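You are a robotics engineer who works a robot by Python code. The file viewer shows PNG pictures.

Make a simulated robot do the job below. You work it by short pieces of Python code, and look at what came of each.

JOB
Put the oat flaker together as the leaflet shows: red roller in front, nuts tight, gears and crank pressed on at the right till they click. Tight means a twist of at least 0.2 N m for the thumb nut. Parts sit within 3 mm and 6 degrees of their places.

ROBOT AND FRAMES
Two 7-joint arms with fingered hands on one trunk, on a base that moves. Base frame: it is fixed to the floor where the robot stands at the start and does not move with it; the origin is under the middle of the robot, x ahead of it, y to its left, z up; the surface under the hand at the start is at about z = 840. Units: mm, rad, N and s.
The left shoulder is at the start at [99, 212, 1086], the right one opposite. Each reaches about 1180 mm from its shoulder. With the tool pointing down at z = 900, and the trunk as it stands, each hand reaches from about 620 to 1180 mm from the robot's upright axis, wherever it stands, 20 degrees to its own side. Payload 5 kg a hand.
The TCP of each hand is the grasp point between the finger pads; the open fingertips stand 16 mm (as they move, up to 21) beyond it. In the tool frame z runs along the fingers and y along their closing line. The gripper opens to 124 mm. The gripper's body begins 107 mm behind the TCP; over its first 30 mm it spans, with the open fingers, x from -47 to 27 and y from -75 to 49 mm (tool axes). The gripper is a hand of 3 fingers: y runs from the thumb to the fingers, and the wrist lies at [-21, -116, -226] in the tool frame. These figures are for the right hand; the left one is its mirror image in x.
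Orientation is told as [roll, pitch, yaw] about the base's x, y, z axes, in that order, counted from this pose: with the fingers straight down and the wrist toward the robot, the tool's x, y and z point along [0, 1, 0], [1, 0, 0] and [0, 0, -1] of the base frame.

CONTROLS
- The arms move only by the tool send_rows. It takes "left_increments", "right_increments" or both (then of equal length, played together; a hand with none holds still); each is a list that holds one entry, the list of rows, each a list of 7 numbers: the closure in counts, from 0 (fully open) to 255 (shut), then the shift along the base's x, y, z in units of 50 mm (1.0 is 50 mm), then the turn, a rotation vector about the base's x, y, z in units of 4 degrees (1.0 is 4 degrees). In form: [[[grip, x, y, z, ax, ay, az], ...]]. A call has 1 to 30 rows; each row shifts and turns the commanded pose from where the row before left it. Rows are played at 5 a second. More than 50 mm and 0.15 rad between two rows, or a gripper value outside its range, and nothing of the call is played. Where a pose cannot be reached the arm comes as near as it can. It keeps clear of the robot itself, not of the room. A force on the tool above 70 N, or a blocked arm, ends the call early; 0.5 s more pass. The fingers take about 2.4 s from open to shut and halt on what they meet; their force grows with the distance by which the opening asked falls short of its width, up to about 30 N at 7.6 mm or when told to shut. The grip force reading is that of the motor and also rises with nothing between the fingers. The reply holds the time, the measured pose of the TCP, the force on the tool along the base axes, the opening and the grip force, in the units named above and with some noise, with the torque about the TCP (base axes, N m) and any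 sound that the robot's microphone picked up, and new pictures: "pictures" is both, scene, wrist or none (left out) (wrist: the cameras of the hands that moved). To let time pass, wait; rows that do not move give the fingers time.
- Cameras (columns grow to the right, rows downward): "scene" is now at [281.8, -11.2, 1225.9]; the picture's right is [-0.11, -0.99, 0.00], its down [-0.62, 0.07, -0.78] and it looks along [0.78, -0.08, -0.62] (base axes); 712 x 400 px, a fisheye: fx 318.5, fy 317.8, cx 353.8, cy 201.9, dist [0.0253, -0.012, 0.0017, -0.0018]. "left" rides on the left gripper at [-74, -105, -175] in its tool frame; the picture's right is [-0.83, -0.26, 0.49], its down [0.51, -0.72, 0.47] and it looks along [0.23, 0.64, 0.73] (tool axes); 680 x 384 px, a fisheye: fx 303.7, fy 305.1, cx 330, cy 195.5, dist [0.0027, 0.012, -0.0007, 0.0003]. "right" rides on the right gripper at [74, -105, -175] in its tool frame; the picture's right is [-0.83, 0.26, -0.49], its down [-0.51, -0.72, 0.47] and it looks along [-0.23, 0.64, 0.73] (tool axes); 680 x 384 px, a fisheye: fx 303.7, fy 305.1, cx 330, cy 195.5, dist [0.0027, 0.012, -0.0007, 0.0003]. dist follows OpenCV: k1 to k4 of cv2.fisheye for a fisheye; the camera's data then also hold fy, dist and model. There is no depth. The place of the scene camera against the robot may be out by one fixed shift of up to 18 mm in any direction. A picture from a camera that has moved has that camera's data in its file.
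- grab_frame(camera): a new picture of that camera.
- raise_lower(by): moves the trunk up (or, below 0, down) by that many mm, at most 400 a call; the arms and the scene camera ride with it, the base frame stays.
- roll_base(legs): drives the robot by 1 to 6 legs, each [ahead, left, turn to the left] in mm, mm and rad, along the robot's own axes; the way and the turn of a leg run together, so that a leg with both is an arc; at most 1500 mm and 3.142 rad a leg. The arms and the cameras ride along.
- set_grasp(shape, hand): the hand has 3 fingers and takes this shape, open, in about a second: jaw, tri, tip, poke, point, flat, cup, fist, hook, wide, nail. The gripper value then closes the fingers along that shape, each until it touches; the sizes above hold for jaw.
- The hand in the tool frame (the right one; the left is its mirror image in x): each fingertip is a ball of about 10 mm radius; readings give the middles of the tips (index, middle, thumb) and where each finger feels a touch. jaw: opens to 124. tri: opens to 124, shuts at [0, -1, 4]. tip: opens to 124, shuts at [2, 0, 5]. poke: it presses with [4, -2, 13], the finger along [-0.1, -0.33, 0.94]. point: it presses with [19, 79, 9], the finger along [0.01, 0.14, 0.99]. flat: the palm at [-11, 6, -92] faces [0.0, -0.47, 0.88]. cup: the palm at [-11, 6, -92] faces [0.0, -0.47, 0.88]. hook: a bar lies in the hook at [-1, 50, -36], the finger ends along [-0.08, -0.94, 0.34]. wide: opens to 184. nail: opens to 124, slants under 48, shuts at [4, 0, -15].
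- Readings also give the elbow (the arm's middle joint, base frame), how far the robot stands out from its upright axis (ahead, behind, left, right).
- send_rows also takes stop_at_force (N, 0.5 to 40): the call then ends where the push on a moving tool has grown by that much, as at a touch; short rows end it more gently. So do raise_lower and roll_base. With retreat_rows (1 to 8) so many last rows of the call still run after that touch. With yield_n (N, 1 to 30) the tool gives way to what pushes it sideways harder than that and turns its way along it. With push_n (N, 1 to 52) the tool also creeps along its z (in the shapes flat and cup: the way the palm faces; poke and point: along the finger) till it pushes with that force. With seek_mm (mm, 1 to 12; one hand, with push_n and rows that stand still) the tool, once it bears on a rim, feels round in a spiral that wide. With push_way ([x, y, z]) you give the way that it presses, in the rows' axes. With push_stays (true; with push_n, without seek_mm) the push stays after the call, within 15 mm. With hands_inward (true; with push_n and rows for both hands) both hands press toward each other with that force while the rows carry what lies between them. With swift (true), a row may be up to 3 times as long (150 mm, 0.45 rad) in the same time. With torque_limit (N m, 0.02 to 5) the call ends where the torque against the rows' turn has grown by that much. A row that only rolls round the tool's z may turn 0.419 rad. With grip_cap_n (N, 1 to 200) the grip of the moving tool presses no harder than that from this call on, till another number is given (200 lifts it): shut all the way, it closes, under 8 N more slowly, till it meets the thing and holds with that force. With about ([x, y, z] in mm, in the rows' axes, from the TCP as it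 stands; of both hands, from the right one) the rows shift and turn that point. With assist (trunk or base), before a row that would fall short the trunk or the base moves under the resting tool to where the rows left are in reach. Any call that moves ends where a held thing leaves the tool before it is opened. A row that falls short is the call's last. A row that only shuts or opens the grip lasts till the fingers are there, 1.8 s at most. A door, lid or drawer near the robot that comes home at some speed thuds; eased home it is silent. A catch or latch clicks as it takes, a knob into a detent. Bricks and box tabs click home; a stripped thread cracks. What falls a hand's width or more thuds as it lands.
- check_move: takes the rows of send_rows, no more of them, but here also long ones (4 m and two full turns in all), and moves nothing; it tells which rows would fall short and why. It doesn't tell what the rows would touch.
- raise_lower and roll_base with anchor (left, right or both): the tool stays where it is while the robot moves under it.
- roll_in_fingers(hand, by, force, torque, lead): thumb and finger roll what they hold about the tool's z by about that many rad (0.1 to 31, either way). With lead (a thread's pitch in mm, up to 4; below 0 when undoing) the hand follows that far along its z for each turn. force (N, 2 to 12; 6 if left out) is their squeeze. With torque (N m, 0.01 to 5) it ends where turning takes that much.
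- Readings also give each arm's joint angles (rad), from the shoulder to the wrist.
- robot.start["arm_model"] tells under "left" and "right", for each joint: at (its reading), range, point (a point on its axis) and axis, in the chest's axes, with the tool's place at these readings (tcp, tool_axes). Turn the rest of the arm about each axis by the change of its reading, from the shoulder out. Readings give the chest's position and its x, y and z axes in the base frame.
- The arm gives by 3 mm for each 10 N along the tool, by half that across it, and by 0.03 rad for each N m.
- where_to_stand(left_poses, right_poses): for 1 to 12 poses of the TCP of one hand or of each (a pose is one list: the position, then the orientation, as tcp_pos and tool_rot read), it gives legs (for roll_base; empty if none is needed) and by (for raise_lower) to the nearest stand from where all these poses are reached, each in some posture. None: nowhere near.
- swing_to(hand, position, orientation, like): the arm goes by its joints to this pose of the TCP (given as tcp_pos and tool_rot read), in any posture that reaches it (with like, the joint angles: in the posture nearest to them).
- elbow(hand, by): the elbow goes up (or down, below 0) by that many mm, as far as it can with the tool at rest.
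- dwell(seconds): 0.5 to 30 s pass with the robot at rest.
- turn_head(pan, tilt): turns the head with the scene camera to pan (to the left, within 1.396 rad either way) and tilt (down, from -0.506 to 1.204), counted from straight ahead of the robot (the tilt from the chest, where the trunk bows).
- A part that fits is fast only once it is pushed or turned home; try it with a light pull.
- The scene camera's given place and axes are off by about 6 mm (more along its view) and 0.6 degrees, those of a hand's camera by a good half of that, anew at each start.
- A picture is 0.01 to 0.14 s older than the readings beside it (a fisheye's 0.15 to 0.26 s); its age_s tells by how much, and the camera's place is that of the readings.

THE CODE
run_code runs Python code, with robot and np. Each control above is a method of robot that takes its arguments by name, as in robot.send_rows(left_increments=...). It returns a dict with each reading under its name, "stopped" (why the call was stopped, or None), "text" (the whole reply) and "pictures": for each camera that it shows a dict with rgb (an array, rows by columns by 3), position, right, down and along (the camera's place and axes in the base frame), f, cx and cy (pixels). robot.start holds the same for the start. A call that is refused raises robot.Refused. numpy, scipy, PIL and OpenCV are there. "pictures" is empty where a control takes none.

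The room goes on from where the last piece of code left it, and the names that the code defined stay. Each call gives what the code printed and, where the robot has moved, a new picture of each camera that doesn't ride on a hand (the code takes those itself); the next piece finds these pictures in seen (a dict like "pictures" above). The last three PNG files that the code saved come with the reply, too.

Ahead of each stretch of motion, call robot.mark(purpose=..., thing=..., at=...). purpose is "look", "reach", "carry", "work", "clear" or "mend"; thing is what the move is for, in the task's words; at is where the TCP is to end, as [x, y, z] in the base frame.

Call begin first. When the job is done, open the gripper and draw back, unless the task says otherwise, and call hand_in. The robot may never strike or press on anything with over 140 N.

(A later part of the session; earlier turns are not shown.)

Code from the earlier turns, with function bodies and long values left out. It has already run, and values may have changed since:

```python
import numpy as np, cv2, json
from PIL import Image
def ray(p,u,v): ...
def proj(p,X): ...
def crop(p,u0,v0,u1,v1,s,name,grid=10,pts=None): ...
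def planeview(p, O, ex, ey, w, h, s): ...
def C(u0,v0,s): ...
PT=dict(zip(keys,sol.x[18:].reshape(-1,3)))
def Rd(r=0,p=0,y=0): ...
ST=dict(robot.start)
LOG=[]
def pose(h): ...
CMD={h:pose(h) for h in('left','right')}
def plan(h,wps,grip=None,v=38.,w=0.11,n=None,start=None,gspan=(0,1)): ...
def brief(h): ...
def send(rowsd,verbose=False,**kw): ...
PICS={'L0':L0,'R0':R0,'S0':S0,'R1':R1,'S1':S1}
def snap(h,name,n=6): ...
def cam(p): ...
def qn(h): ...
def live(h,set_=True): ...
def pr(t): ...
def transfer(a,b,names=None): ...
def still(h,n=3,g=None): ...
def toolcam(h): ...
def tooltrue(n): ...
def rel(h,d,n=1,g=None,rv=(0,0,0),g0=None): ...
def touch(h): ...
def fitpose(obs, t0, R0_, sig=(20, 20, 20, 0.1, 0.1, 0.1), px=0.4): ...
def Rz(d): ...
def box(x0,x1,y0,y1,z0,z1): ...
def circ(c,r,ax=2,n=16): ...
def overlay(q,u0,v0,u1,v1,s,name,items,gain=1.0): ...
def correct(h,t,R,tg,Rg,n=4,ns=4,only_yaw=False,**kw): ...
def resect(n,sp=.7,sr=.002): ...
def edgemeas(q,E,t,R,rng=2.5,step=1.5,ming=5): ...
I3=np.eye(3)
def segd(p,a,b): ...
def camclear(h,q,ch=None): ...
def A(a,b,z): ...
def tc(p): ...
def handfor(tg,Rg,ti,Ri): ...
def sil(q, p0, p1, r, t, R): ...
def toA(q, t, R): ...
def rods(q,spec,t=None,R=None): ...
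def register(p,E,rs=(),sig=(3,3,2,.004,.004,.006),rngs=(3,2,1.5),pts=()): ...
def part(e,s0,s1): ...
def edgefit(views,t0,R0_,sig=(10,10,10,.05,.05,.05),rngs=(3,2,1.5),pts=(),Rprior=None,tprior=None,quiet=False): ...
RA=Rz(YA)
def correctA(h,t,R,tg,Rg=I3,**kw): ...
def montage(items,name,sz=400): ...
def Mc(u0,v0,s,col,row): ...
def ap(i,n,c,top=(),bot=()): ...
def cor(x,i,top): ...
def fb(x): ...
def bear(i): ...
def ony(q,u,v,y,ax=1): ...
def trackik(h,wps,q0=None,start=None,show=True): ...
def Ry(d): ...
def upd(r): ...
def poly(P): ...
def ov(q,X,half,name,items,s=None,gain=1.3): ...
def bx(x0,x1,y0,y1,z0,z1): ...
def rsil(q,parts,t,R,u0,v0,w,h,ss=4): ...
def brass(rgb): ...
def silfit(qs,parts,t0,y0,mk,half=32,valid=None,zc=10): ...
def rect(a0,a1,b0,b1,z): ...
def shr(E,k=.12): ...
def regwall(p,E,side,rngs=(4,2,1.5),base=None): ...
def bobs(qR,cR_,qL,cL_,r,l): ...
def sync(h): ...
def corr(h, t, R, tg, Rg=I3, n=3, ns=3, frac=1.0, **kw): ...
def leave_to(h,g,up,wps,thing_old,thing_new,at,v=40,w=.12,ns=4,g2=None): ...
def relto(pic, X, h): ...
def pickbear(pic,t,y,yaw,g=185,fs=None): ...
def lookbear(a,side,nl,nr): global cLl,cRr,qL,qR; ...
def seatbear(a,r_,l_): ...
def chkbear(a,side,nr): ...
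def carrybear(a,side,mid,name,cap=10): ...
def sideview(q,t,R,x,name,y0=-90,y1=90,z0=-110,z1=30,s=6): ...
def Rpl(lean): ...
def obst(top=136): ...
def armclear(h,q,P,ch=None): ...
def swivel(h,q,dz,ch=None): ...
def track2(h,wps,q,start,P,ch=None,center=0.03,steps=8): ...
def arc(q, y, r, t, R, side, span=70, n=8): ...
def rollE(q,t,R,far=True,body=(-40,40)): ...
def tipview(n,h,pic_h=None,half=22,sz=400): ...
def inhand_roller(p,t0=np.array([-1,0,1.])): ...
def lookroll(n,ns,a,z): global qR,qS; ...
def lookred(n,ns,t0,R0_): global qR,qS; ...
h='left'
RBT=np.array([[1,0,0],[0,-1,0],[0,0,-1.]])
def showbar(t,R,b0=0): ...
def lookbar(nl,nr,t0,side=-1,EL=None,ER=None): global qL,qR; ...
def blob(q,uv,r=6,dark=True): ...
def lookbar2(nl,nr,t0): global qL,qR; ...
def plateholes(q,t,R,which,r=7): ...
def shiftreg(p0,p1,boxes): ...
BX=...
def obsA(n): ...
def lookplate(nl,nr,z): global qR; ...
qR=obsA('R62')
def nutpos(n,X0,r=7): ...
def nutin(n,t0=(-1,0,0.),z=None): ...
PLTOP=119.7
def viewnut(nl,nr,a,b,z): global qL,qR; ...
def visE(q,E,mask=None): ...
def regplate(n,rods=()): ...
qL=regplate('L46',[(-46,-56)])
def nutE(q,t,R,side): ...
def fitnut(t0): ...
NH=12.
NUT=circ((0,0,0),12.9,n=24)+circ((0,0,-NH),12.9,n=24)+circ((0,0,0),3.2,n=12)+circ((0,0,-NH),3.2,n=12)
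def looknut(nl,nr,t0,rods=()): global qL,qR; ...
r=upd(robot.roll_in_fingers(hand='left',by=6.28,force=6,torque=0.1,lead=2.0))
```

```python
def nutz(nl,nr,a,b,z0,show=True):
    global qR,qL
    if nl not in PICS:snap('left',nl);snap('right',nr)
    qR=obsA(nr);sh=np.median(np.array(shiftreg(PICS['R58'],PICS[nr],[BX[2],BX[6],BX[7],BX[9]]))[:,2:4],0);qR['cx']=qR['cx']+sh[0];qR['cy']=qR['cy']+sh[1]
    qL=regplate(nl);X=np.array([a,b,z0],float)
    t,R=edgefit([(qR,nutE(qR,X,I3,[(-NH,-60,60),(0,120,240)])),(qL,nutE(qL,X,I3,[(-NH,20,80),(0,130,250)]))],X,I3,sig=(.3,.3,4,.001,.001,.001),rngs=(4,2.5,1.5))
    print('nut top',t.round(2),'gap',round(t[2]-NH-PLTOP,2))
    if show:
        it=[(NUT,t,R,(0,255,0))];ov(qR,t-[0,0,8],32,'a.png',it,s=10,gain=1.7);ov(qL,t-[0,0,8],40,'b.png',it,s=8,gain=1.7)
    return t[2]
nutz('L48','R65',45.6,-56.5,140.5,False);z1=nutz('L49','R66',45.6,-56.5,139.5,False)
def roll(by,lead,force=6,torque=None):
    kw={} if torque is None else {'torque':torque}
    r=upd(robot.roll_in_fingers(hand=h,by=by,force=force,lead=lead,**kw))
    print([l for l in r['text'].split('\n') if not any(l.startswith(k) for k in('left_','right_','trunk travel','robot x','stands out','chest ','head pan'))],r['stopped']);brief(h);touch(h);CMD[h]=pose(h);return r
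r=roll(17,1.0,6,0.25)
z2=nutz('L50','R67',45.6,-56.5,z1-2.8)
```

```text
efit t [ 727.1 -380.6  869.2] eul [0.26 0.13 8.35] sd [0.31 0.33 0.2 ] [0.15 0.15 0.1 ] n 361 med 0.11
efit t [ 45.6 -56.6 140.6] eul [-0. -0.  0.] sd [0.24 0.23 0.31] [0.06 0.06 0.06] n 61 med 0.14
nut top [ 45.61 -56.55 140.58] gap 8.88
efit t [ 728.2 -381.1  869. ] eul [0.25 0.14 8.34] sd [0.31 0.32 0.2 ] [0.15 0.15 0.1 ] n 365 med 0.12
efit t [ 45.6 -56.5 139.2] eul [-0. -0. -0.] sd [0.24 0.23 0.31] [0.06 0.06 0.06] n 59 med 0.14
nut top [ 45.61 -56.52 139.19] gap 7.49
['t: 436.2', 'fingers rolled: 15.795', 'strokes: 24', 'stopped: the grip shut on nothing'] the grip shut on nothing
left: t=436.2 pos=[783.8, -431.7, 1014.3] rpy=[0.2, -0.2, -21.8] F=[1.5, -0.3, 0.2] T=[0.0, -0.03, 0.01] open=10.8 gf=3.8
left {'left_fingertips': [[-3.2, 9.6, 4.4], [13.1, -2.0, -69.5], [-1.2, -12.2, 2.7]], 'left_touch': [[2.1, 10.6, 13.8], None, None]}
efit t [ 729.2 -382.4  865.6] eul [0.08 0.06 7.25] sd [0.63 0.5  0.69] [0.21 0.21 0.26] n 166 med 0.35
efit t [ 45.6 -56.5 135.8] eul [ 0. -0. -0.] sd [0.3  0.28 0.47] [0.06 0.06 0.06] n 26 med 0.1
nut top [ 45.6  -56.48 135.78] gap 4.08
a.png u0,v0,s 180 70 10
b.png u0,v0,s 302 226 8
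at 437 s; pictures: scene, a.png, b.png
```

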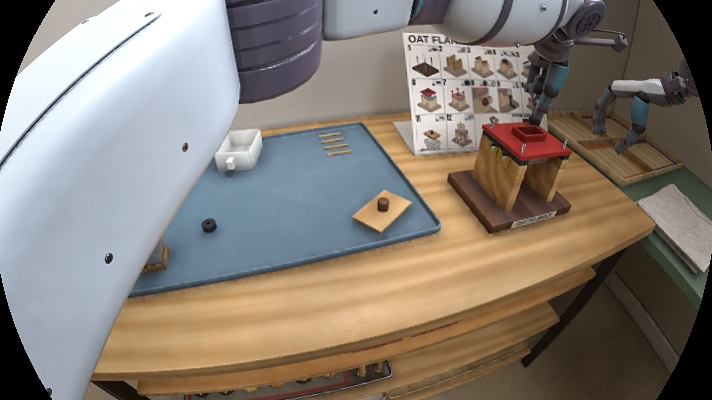

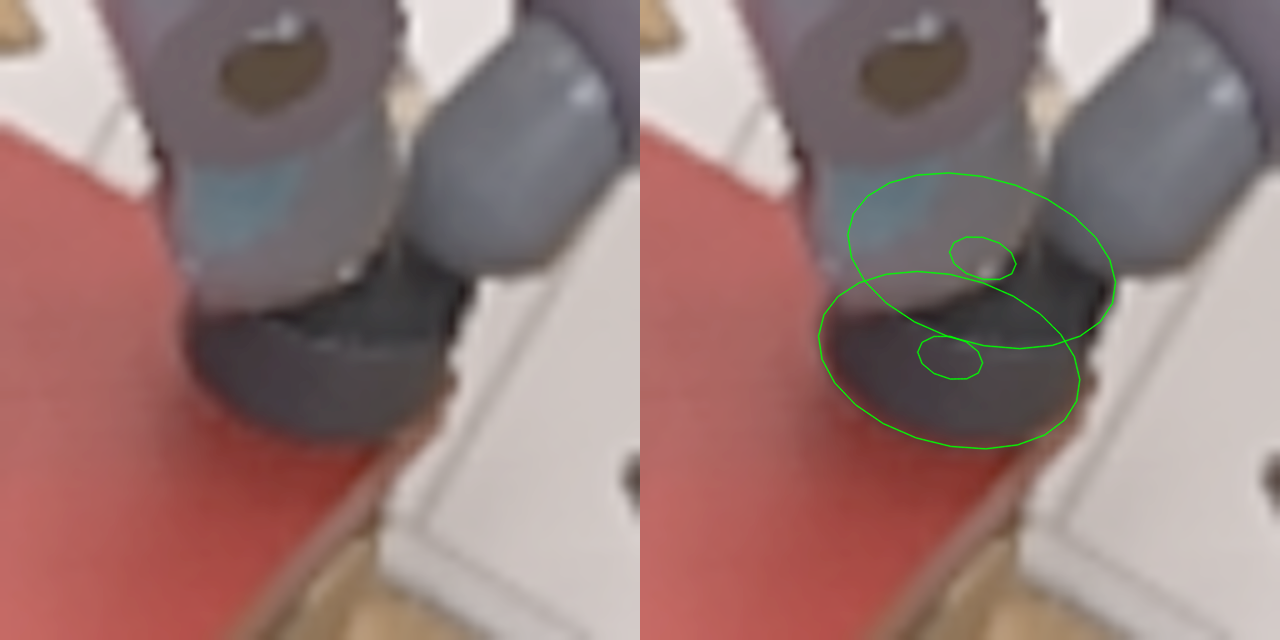

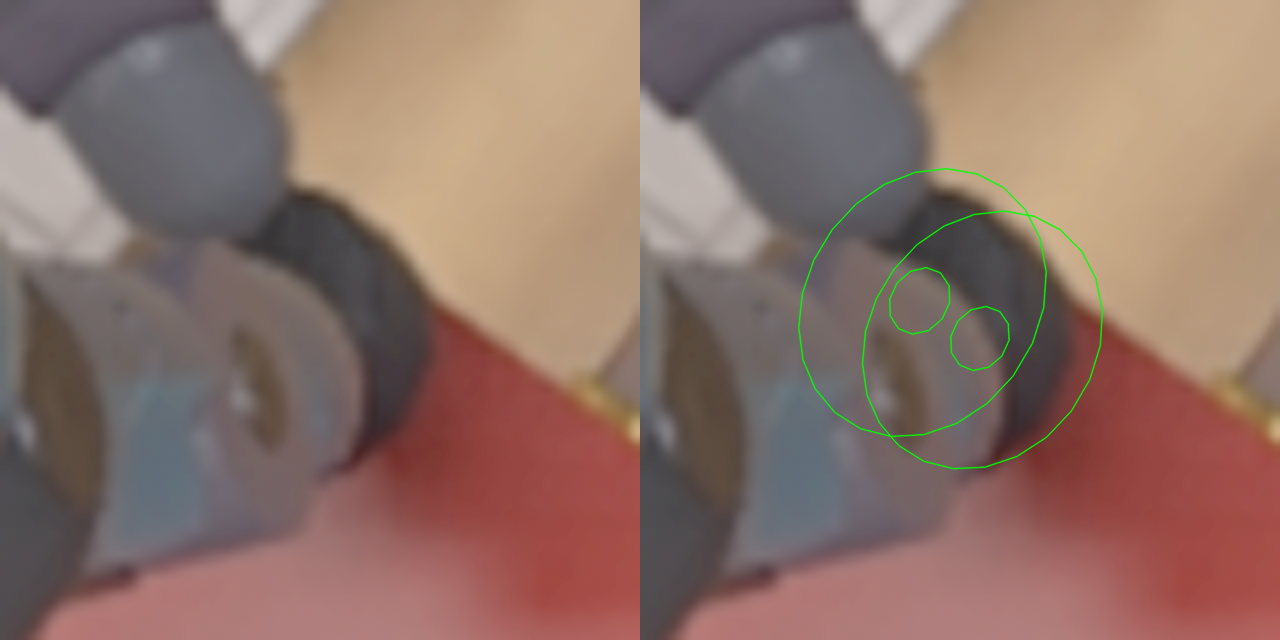

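```python
def onplane(q,uv,X,n):
    d=ray(q,*uv);n=np.array(n,float);return q['position']+d*((np.array(X)-q['position'])@n)/(d@n)
qq=obsA('R63');c=C(184,57,10);ycl=RA.T@Rd(0,0,-71.7)[:,1];nrm=np.cross(ycl,[0,0,1]);X=np.array([44.4,-56.5,154.2])
for nm,uv in(('index nail',(548,480)),('index inner',(447,350)),('thumb bottom',(115,272)),('thumb inner',(232,150))):
    P=onplane(qq,c(*uv),X,nrm)-X;print(nm,round(P@ycl,1),round(P[2],1))
crop(PICS['R63'],150,30,290,140,8,'a.png');crop(PICS['R66'],150,30,290,140,8,'b.png')
print(LOG[-1]['text'])
```

```text
index nail 24.9 -16.7
index inner 11.8 -7.8
thumb bottom -19.9 -13.5
thumb inner -12.7 3.1
t: 436.2
left_tcp_pos: [783.8, -431.7, 1014.3]
left_tool_rot: [0.003, -0.004, -0.38]
left_force: [1.5, -0.3, 0.2]
left_mean force: [2.1, -0.25, 1.56]
left_wrist_torque: [0.0, -0.03, 0.01]
left_opening: 10.8
left_finger_force: 3.8
left_shape: tip
left_fingertips: [[-3.2, 9.6, 4.4], [13.1, -2.0, -69.5], [-1.2, -12.2, 2.7]]
left_touch: [[2.1, 10.6, 13.8], -, -]
left_joint angles: [2.468, -0.279, -1.604, 1.021, 1.311, -1.237, 1.002]
left_elbow: [532.3, 44.8, 1211.7]
right_tcp_pos: [704.2, -589.4, 1002.3]
right_tool_rot: [0.033, -0.113, 0.112]
right_force: [-0.7, -0.4, -0.6]
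right_mean force: [0.08, -0.17, 0.13]
right_wrist_torque: [-0.01, 0.01, 0.0]
right_opening: 46.7
right_finger_force: 0.0
right_shape: jaw
right_fingertips: [[8.2, 32.3, 5.4], [-15.4, 32.4, 5.8], [0.2, -33.8, 2.3]]
right_joint angles: [2.4, 1.548, -1.518, 1.754, 1.576, -1.065, 0.117]
right_elbow: [146.6, -686.9, 1101.8]
trunk travel left (down, up): [-280.0, 284.0]
robot x, y, heading: [2.4, 0.5, -0.003]
stands out: [843.0, 297.0, 293.0, 760.0]
chest position: [82.4, -0.2, 1102.8]
chest axes: [[0.8095, 0.0, -0.5871], [0.0001, 1.0, 0.0], [0.5871, 0.0, 0.8095]]
head pan, tilt: [-0.106, 0.672]
fingers rolled: 15.795
strokes: 24
stopped: the grip shut on nothing
at 437 s; pictures: a.png, b.png
```

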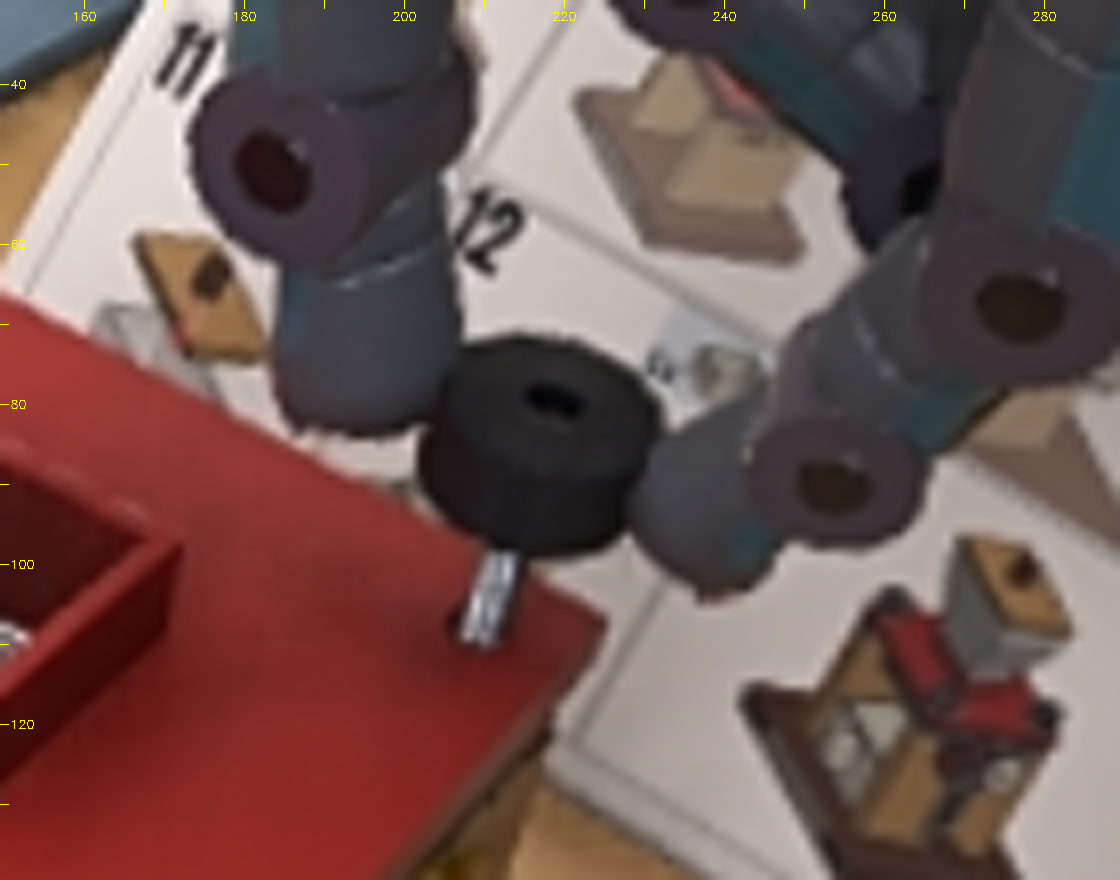

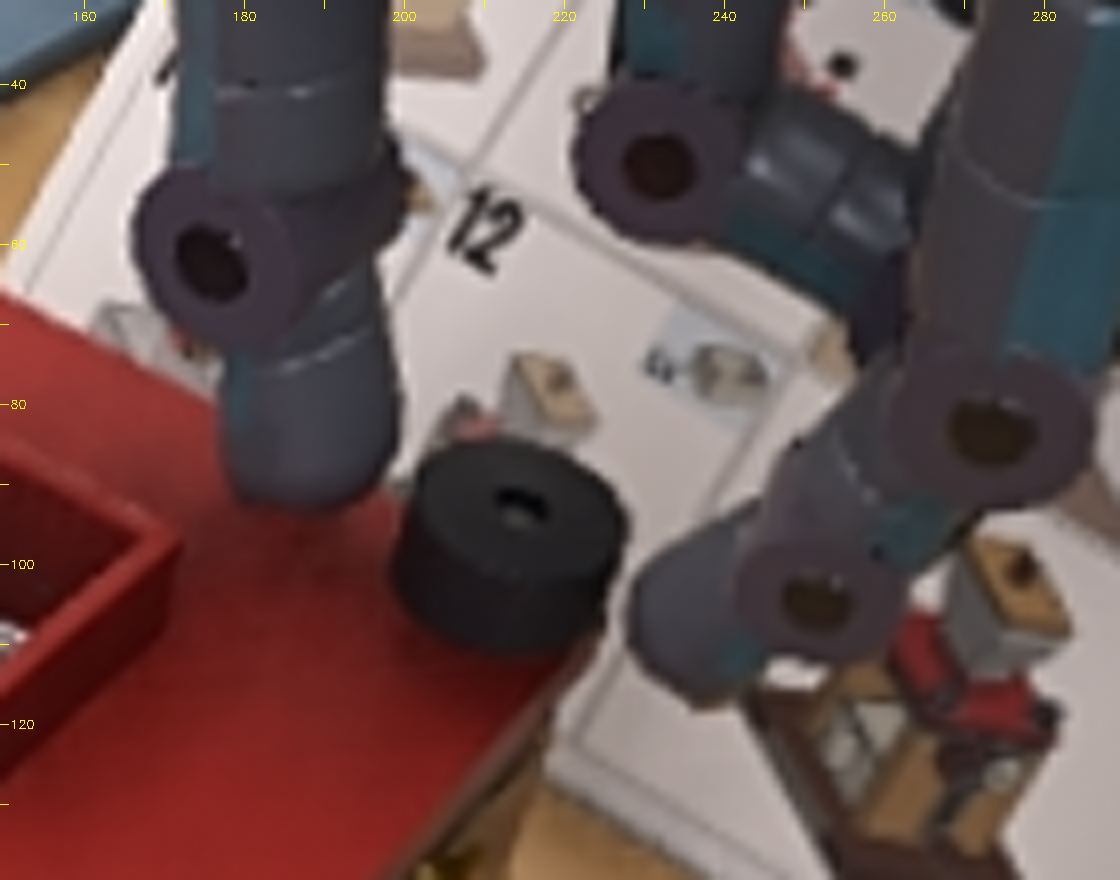

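```python
robot.mark(purpose='mend',thing='thumb nut',at=[781,-431,1002])
CMD[h]=sync(h);print(CMD[h][0])
r=send({h:rel(h,[0,0,1.5],1)+still(h,1,172)},grip_cap_n=8)
r=send({h:plan(h,[([781.3,-430.8,1002.2],Rd(0,0,-24))],v=5)+still(h,3)},stop_at_force=3)
touch(h)
def nuttool(n,t0=(0,0,-1.)):
    p=snap('left',n);q=tc(p);X=np.array(t0,float)
    t,R=edgefit([(q,nutE(q,X,RBT,[(-NH,10,80),(0,95,270)]))],X,RBT,sig=(3,3,1.2,.001,.001,.001),rngs=(5,3,2,1.5))
    ov(q,t,40,'b.png',[(NUT,t,R,(0,255,0))],s=8,gain=1.8);return t
X=nuttool('L51')
snap('right','R68');crop(PICS['R68'],150,40,290,150,6,'a.png')
```

```text
[ 783.85489466 -431.50896826 1014.1355328 ]
  >> ["left joints allow a turn about the tool's z of: [1.222, -0.349]"]
left: t=438.1 pos=[782.7, -431.8, 1015.6] rpy=[0.2, -0.2, -21.8] F=[-0.2, 0.3, -0.5] T=[-0.01, 0.0, -0.01] open=38.9 gf=0.0
DEV left [-2.  -1.  -2.4] 0.004
  >> ["left joints allow a turn about the tool's z of: [1.222, -0.524]"]
left: t=439.9 pos=[779.3, -431.8, 999.8] rpy=[0.2, 0.1, -24.1] F=[0.2, -0.2, -0.6] T=[0.04, 0.02, 0.01] open=39.2 gf=0.1
left {'left_fingertips': [[-1.2, 30.5, 4.7], [12.8, -4.5, -57.0], [-0.2, -30.5, 4.4]]}
efit t [ 0.3  1.  -1.7] eul [180.  -0.   0.] sd [0.49 0.79 1.08] [0.06 0.06 0.06] n 41 med 0.19
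b.png u0,v0,s 283 216 8
at 440 s; pictures: scene, b.png, a.png
```

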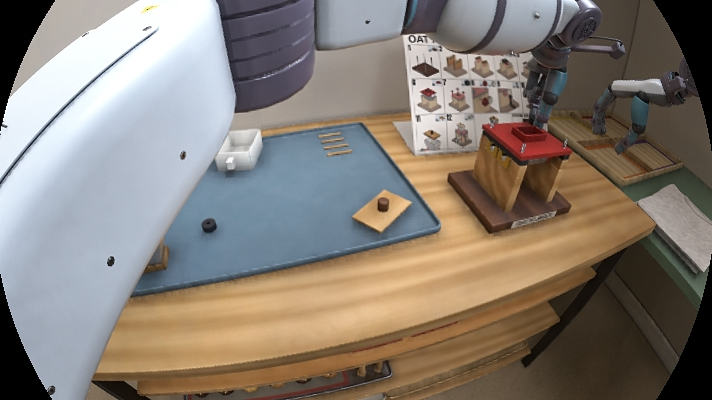

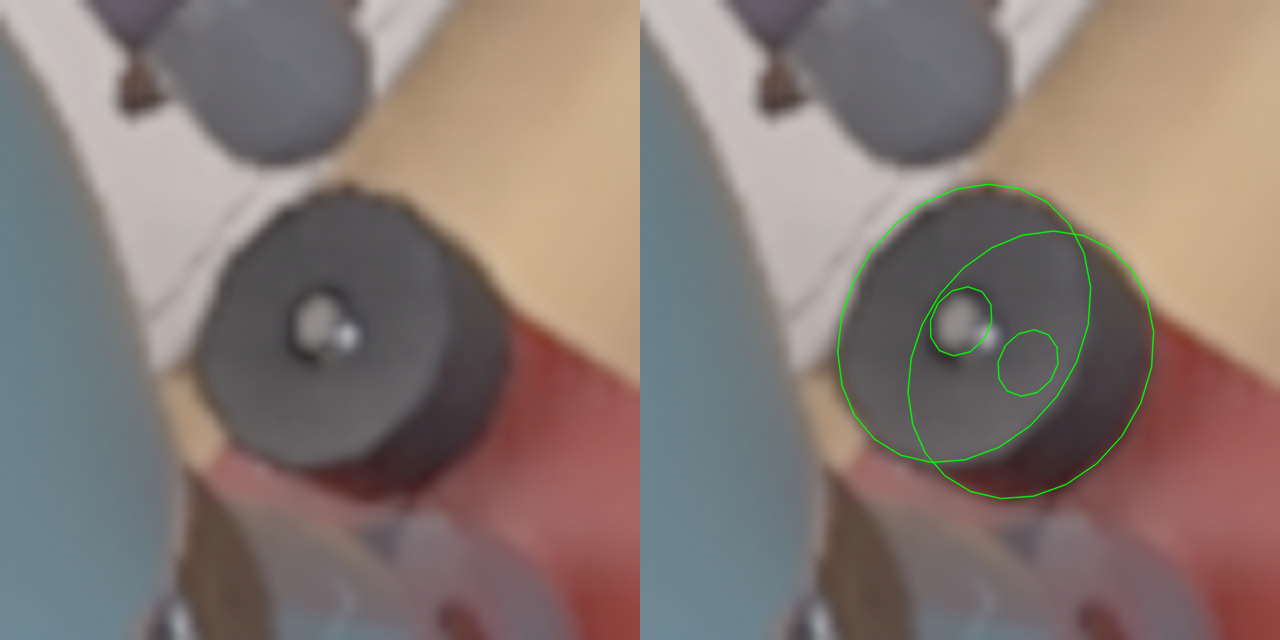

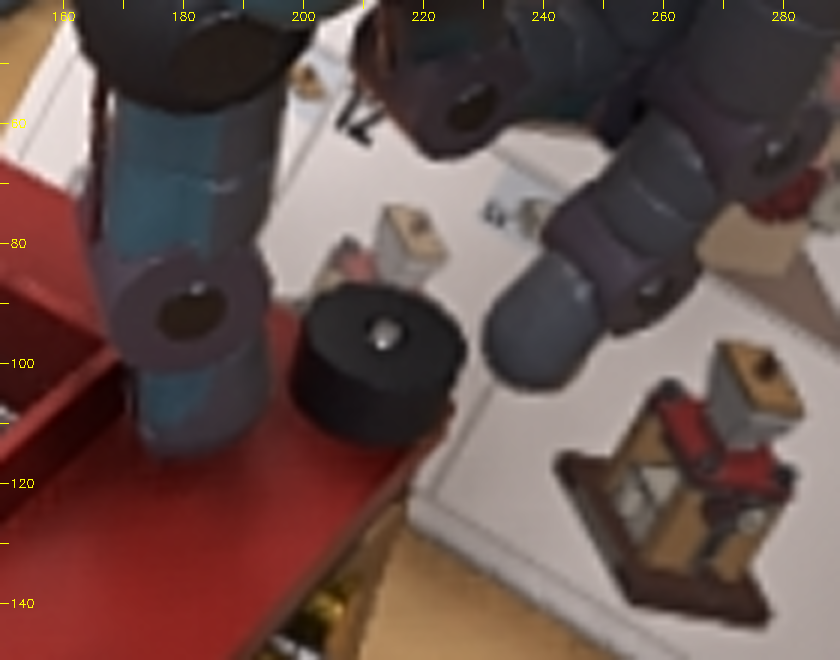

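```python
robot.mark(purpose='work',thing='thumb nut',at=[781,-431,997])
r=send({h:rel(h,CMD[h][1]@[.8,1.,0],1,g=180)})
r=roll(9.4,1.5,6,0.1)
z3=nutz('L52','R69',45.6,-56.5,133.6)
X=nuttool('L53')
```

```text
>> ["left joints allow a turn about the tool's z of: [1.222, -0.524]"]
left: t=440.6 pos=[782.0, -431.6, 1002.0] rpy=[0.2, 0.1, -24.1] F=[0.1, -0.4, 0.5] T=[0.02, 0.01, -0.02] open=36.1 gf=0.1
['t: 471.7', 'fingers rolled: 3.979', 'strokes: 8', 'stopped: the twist at the wrist rose to the torque asked for'] the twist at the wrist rose to the torque asked for
left: t=471.7 pos=[782.3, -431.0, 1003.6] rpy=[0.6, 0.3, -56.3] F=[0.3, 0.0, -0.7] T=[0.0, -0.02, 0.02] open=26.4 gf=0.0
left {'left_fingertips': [[-2.3, 23.6, 4.9], [13.6, -3.3, -60.5], [-0.8, -24.9, 3.1]]}
efit t [ 726.8 -380.5  869.6] eul [-0.02  0.17  8.39] sd [0.39 0.39 0.3 ] [0.22 0.18 0.14] n 272 med 0.2
efit t [ 45.4 -56.6 136.4] eul [-0. -0.  0.] sd [0.27 0.25 0.35] [0.06 0.06 0.06] n 59 med 0.24
nut top [ 45.4  -56.6  136.38] gap 4.68
a.png u0,v0,s 180 70 10
b.png u0,v0,s 291 221 8
efit t [-1.6 -0.5 -1.2] eul [-180.   -0.    0.] sd [0.46 0.75 1.03] [0.06 0.06 0.06] n 40 med 0.17
b.png u0,v0,s 286 216 8
at 472 s; pictures: scene, a.png, b.png
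```

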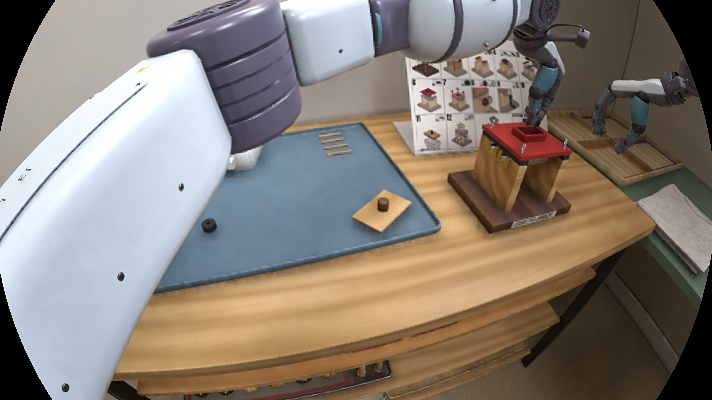

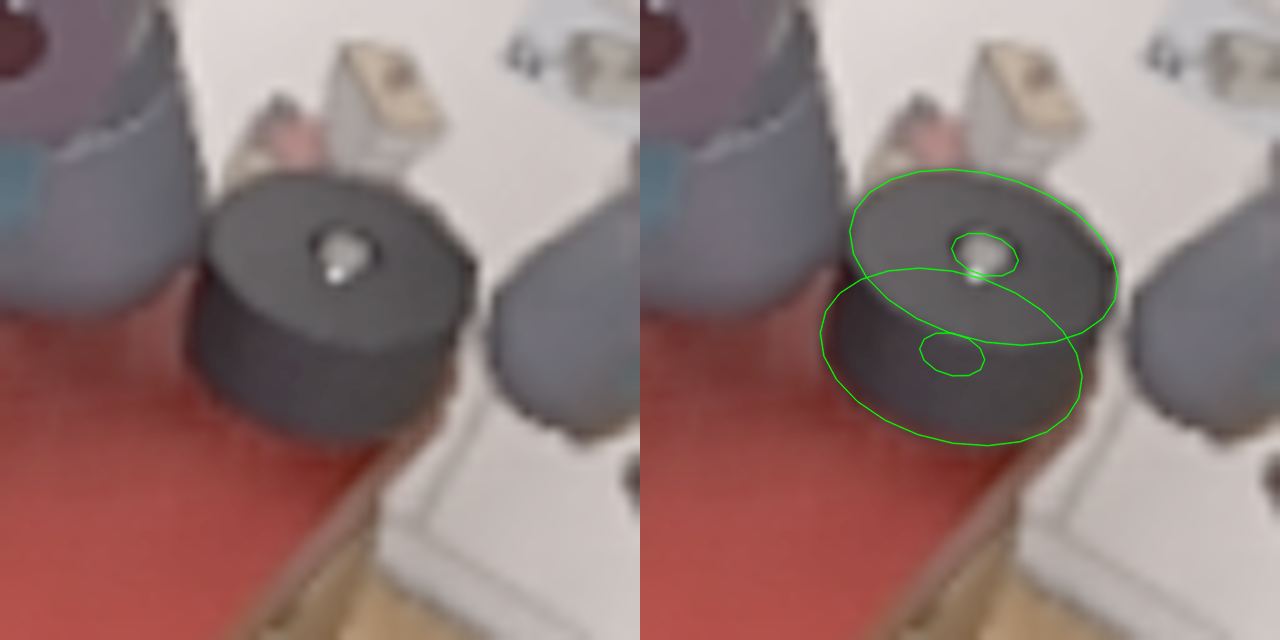

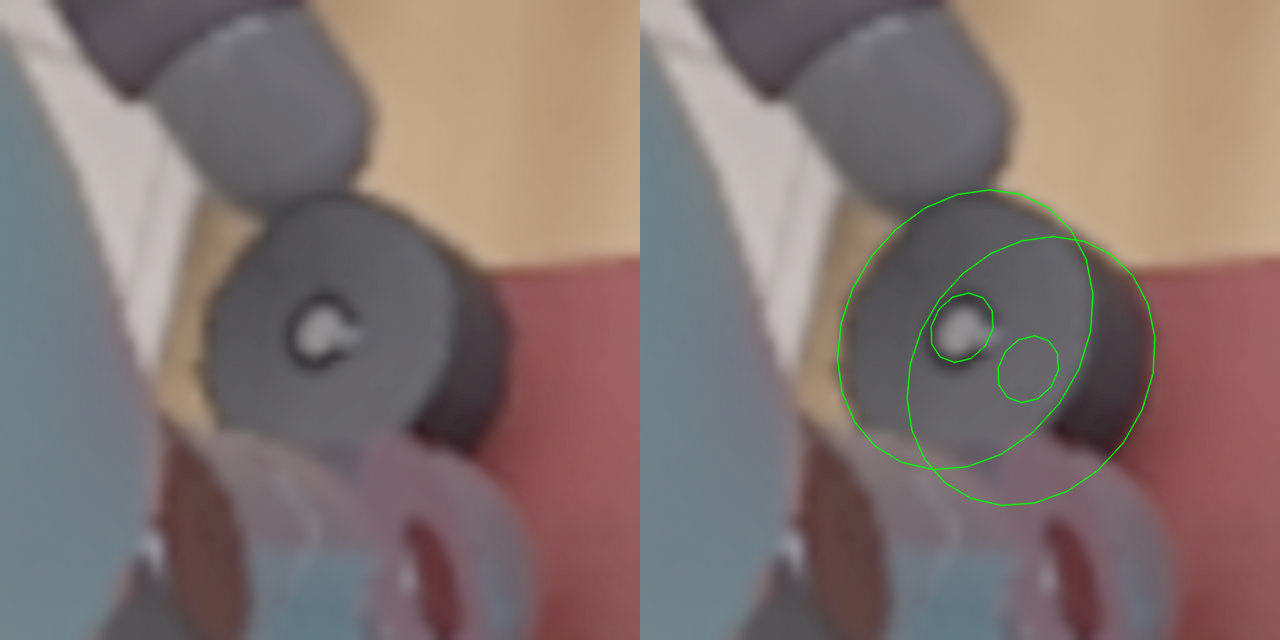

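```python
def tile(n,X,half,s,gain=1.8):
    q=cam(n);u,v=proj(q,X);u0,v0=int(u)-half,int(v)-half
    if u0<0 or v0<0 or u0+2*half>q['rgb'].shape[1] or v0+2*half>q['rgb'].shape[0]:return None
    im=cv2.resize(q['rgb'][v0:v0+2*half,u0:u0+2*half],None,fx=s,fy=s,interpolation=cv2.INTER_CUBIC);im=np.clip(255*(im/255.)**(1/gain),0,255).astype(np.uint8).copy()
    d=q['position']-X;cv2.putText(im,f"{n} el{np.degrees(np.arcsin(d[2]/np.linalg.norm(d))):.0f} d{np.linalg.norm(d):.0f}",(4,14),0,.5,(255,255,0),1);return im
c_=[]
for n in PICS:
    if n[0]=='S':continue
    q=cam(n)
    for k in('nutR','nutM','nutLN','nutLF'):
        X=np.array(PT[k])-[0,0,6];d=q['position']-X;el=np.degrees(np.arcsin(d[2]/np.linalg.norm(d)));u,v=proj(q,X)
        if 30<u<650 and 16<v<368 and np.hypot(u-330,v-195)<320 and (u>380 if n[0]=='L' else u<290):c_.append((el+np.linalg.norm(d)/25,n,k,X))
c_.sort(key=lambda a:a[0]);T=[tile(n,X,14,10) for _,n,k,X in c_[:10]];T=[t_ for t_ in T if t_ is not None][:8]
Image.fromarray(np.vstack([np.hstack(T[:4]),np.hstack(T[4:8])])).save('a.png')
crop(PICS['L46'],145,322,200,384,14,'b.png',grid=0)
snap('scene','S19');crop(PICS['S19'],480,100,580,170,12,'c.png')
```

```text
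at 472 s; pictures: a.png, b.png, c.png
```

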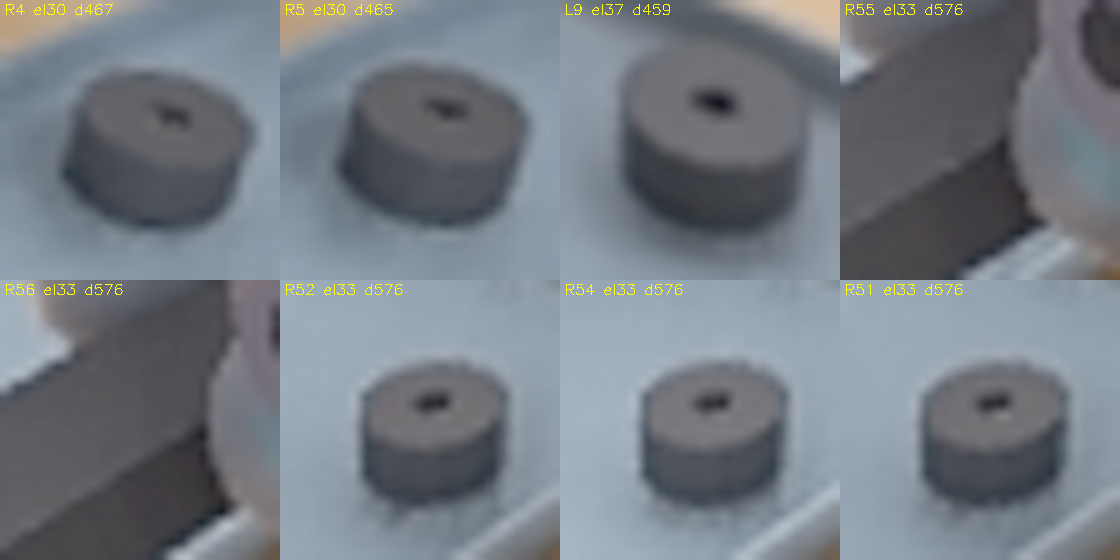

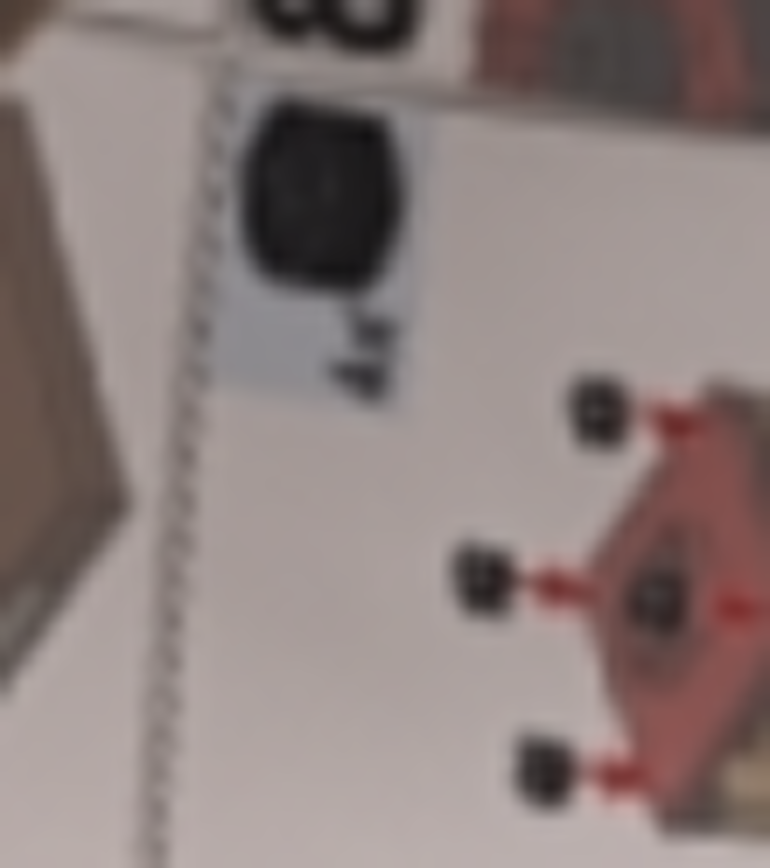

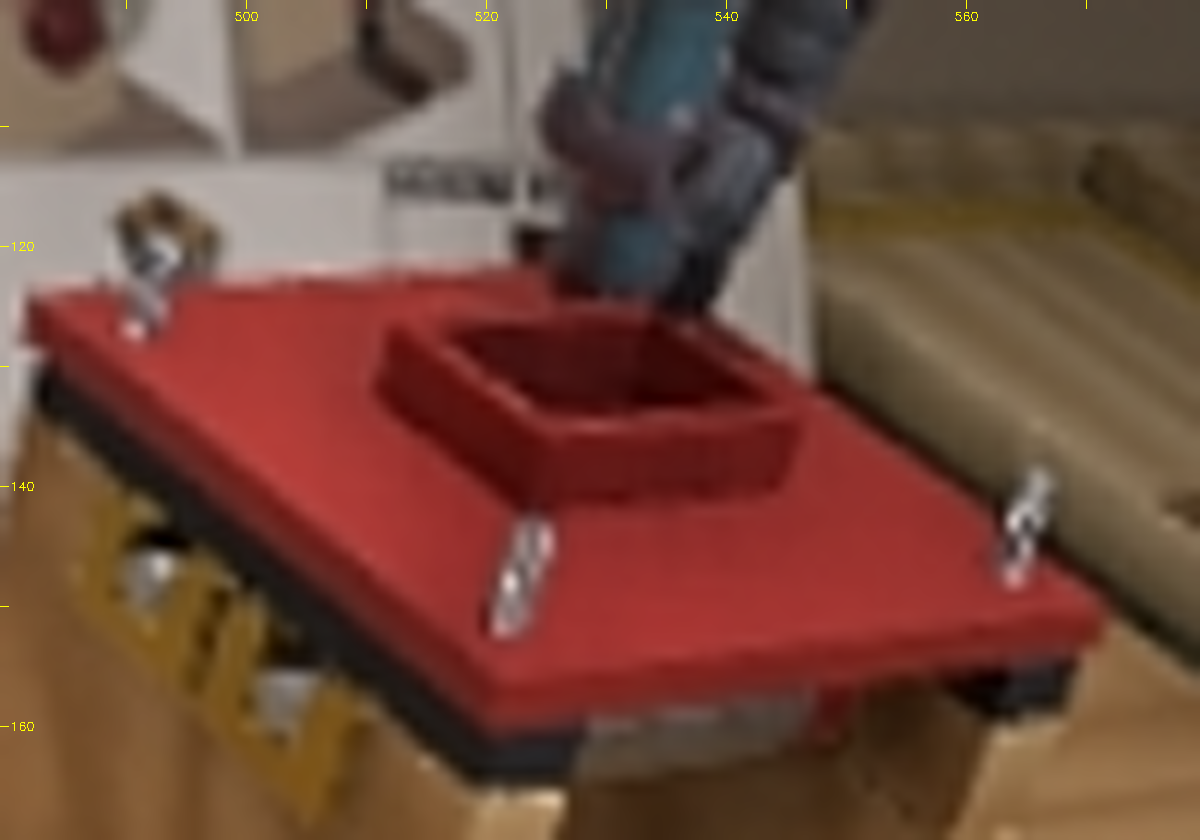

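```python
CMD[h]=sync(h)
r=send({h:rel(h,CMD[h][1]@[-.8,0,0],1)+still(h,1,255)+still(h,3,255)},grip_cap_n=20)
touch(h);print(ST.get('left_mean force'))
r=send({h:rel(h,[0,0,0],14,rv=(0,0,-21))+still(h,2)},torque_limit=0.27)
touch(h);print(ST.get('left_mean force'))
```

```text
>> ["left joints allow a turn about the tool's z of: [0.698, -1.047]"]
left: t=474.2 pos=[781.2, -431.4, 1003.3] rpy=[0.5, 0.2, -56.2] F=[-0.4, 0.0, 1.0] T=[-0.01, 0.01, 0.07] open=21.8 gf=20.0
left {'left_fingertips': [[-2.0, 19.9, 4.2], [11.9, -3.7, -70.2], [-1.1, -20.7, 3.2]], 'left_touch': [[-2.3, 13.1, 4.9], None, [1.5, -13.1, 2.7]]}
[0.13, -0.03, -0.34]
  >> ["left joints allow a turn about the tool's z of: [0.349, -1.396]"]
left: t=477.5 pos=[779.7, -431.7, 1004.2] rpy=[0.4, 0.1, -76.8] F=[-7.0, -0.1, 0.5] T=[-0.01, 0.02, 0.13] open=21.1 gf=19.7
left {'left_fingertips': [[-1.8, 18.1, 5.1], [12.0, -2.7, -70.7], [-2.8, -21.2, 3.1]], 'left_touch': [[-0.7, 11.9, 4.6], None, [0.8, -13.9, 3.2]]}
[-6.35, 0.08, -0.24]
at 478 s; pictures: scene
```

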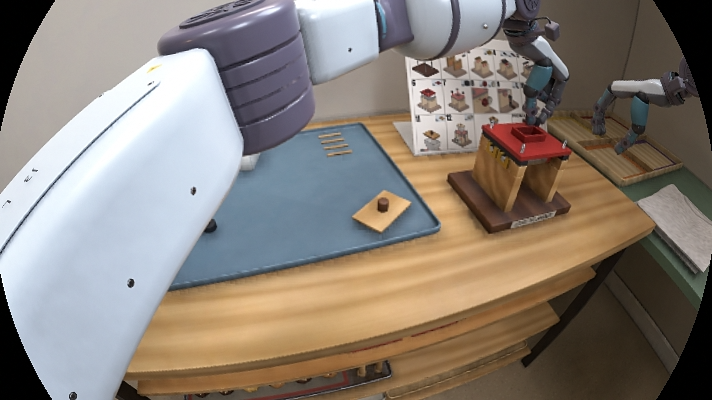

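```python
X=nuttool('L54');snap('right','R70')
def nuttop(n,X,t=None):
    q=obsA(n) if n[0]=='R' else regplate(n)
    im=planeview(q,np.array(X)+[20,20,0],(0,-1,0),(-1,0,0),40,40,12);return np.clip(255*(im/255.*1.5)**(1/1.5),0,255).astype(np.uint8)
Image.fromarray(np.hstack([nuttop('L52',[45.6,-56.5,136.2]),nuttop('L54',[45.6,-56.5,136.2])])).save('a.png')
crop(PICS['R70'],150,40,290,150,6,'c.png')
print(LOG[-1]['text'])
```

```text
efit t [ 1.2 -0.8 -1. ] eul [-180.    0.    0.] sd [0.51 0.85 1.07] [0.06 0.06 0.06] n 37 med 0.16
b.png u0,v0,s 283 219 8
efit t [ 726.8 -380.5  869.6] eul [-0.02  0.17  8.39] sd [0.39 0.39 0.3 ] [0.22 0.18 0.14] n 272 med 0.2
efit t [ 728.5 -380.1  869. ] eul [0.38 0.13 8.21] sd [0.32 0.36 0.22] [0.16 0.15 0.09] n 366 med 0.14
t: 477.5
left_tcp_pos: [779.7, -431.7, 1004.2]
left_tool_rot: [0.007, 0.001, -1.341]
left_force: [-7.0, -0.1, 0.5]
left_mean force: [-6.35, 0.08, -0.24]
left_wrist_torque: [-0.01, 0.02, 0.13]
left_opening: 21.1
left_finger_force: 19.7
left_shape: tip
left_fingertips: [[-1.8, 18.1, 5.1], [12.0, -2.7, -70.7], [-2.8, -21.2, 3.1]]
left_touch: [[-0.7, 11.9, 4.6], -, [0.8, -13.9, 3.2]]
left_joint angles: [2.332, -0.248, -1.436, 0.852, 1.751, -1.105, -0.255]
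left_elbow: [546.3, 60.0, 1155.6]
right_tcp_pos: [704.4, -589.9, 1001.7]
right_tool_rot: [0.033, -0.113, 0.112]
right_force: [-0.4, 0.0, 0.6]
right_mean force: [-0.47, 0.25, 0.06]
right_wrist_torque: [0.0, -0.02, 0.0]
right_opening: 46.7
right_finger_force: 0.0
right_shape: jaw
right_fingertips: [[8.2, 32.3, 5.4], [-15.4, 32.4, 5.8], [0.2, -33.8, 2.3]]
right_joint angles: [2.398, 1.55, -1.518, 1.754, 1.576, -1.063, 0.117]
right_elbow: [145.1, -689.4, 1102.9]
left joints allow a turn about the tool's z of: [0.349, -1.396]
trunk travel left (down, up): [-280.0, 284.0]
robot x, y, heading: [2.4, 0.5, -0.003]
stands out: [833.0, 297.0, 292.0, 760.0]
chest position: [81.2, 0.1, 1103.3]
chest axes: [[0.8103, 0.0, -0.5861], [0.0, 1.0, 0.0001], [0.5861, -0.0001, 0.8103]]
head pan, tilt: [-0.106, 0.672]
at 478 s; pictures: b.png, a.png, c.png
```

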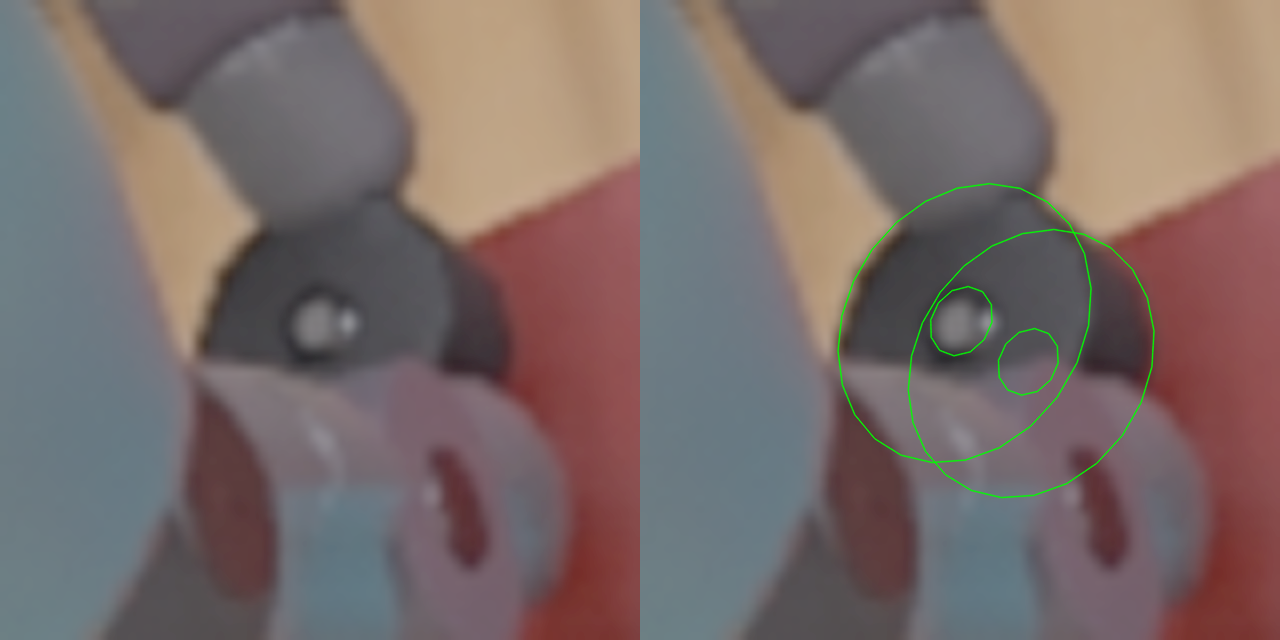

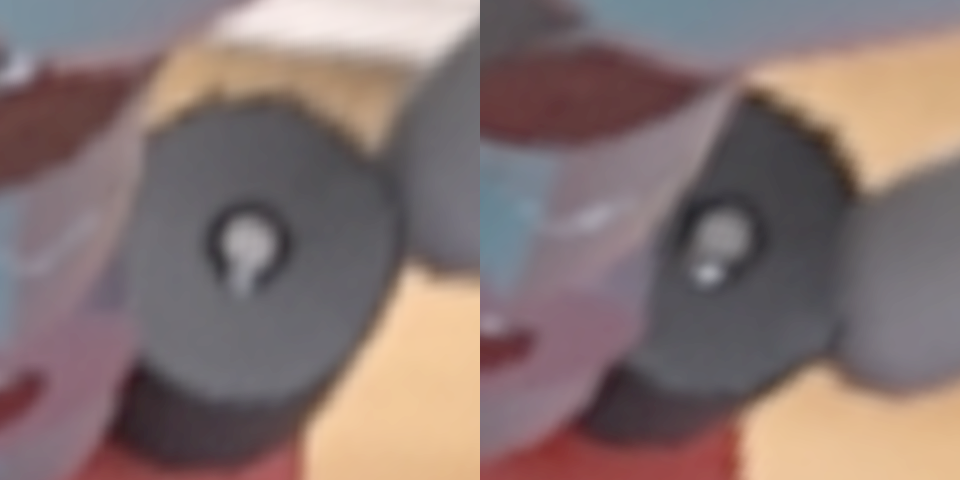

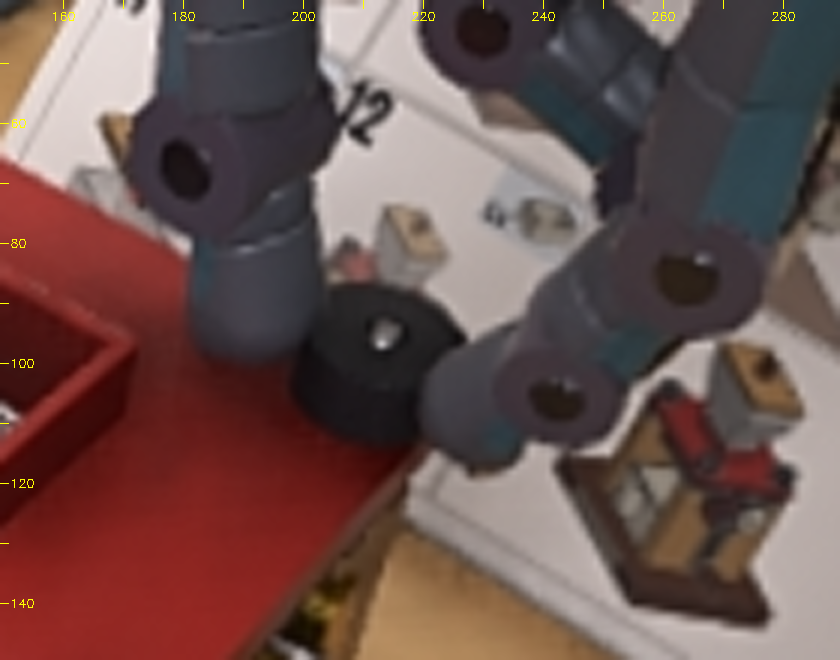

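```python
from scipy.ndimage import map_coordinates
def radial(q,X,angs,z,r0=10.5,r1=15.5):
    g=q['rgb'].astype(float).sum(2);rs=np.linspace(r0,r1,41);out=[]
    for a in np.radians(angs):
        P=np.array(X)+np.c_[rs*np.cos(a),rs*np.sin(a),np.full_like(rs,z)];uv=proj(q,P);v=map_coordinates(g,[uv[:,1],uv[:,0]],order=3)
        lo,hi=v[:8].mean(),v[-6:].mean();w=np.clip((v-lo)/(hi-lo),-.2,1.2);out.append(r1-w.mean()*(r1-r0))
    return np.array(out)
def phase(q,X,angs,z):
    r=radial(q,X,angs,z);a=np.radians(angs);M=np.c_[np.ones_like(a),np.cos(a),np.sin(a),np.cos(12*a),np.sin(12*a)];c=np.linalg.lstsq(M,r,rcond=None)[0]
    return round(np.degrees(np.arctan2(c[4],c[3]))/12%30,1),round(np.hypot(c[3],c[4]),3),round(np.std(r-M@c),3)
X=[45.6,-56.5,136.2]
for n in('R68','R69','R70'):
    q=obsA(n);print(n,phase(q,X,np.arange(-25,60,2.),0),phase(q,X,np.arange(140,215,2.),-12))
for n in('L52','L54'):
    q=regplate(n);print(n,phase(q,X,np.arange(-75,-5,2.),0))
T=[]
for n in('R68','R69','R70'):
    im=cv2.resize(PICS[n]['rgb'][82:118,194:232],None,fx=12,fy=12,interpolation=cv2.INTER_CUBIC);T.append(np.clip(im*3.,0,255).astype(np.uint8))
Image.fromarray(np.hstack(T)).save('a.png')
```

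```text
R68 (np.float64(29.1), np.float64(0.129), np.float64(0.135)) (np.float64(27.7), np.float64(0.113), np.float64(0.106))
R69 (np.float64(13.7), np.float64(0.067), np.float64(0.151)) (np.float64(16.9), np.float64(0.113), np.float64(0.168))
R70 (np.float64(6.7), np.float64(0.065), np.float64(0.157)) (np.float64(21.6), np.float64(0.083), np.float64(0.455))
efit t [ 726.8 -380.5  869.6] eul [-0.02  0.17  8.39] sd [0.39 0.39 0.3 ] [0.22 0.18 0.14] n 272 med 0.2
L52 (np.float64(21.2), np.float64(0.251), np.float64(0.558))
efit t [ 728.5 -380.1  869. ] eul [0.38 0.13 8.21] sd [0.32 0.36 0.22] [0.16 0.15 0.09] n 366 med 0.14
L54 (np.float64(9.1), np.float64(0.046), np.float64(0.156))
at 478 s; pictures: a.png
```

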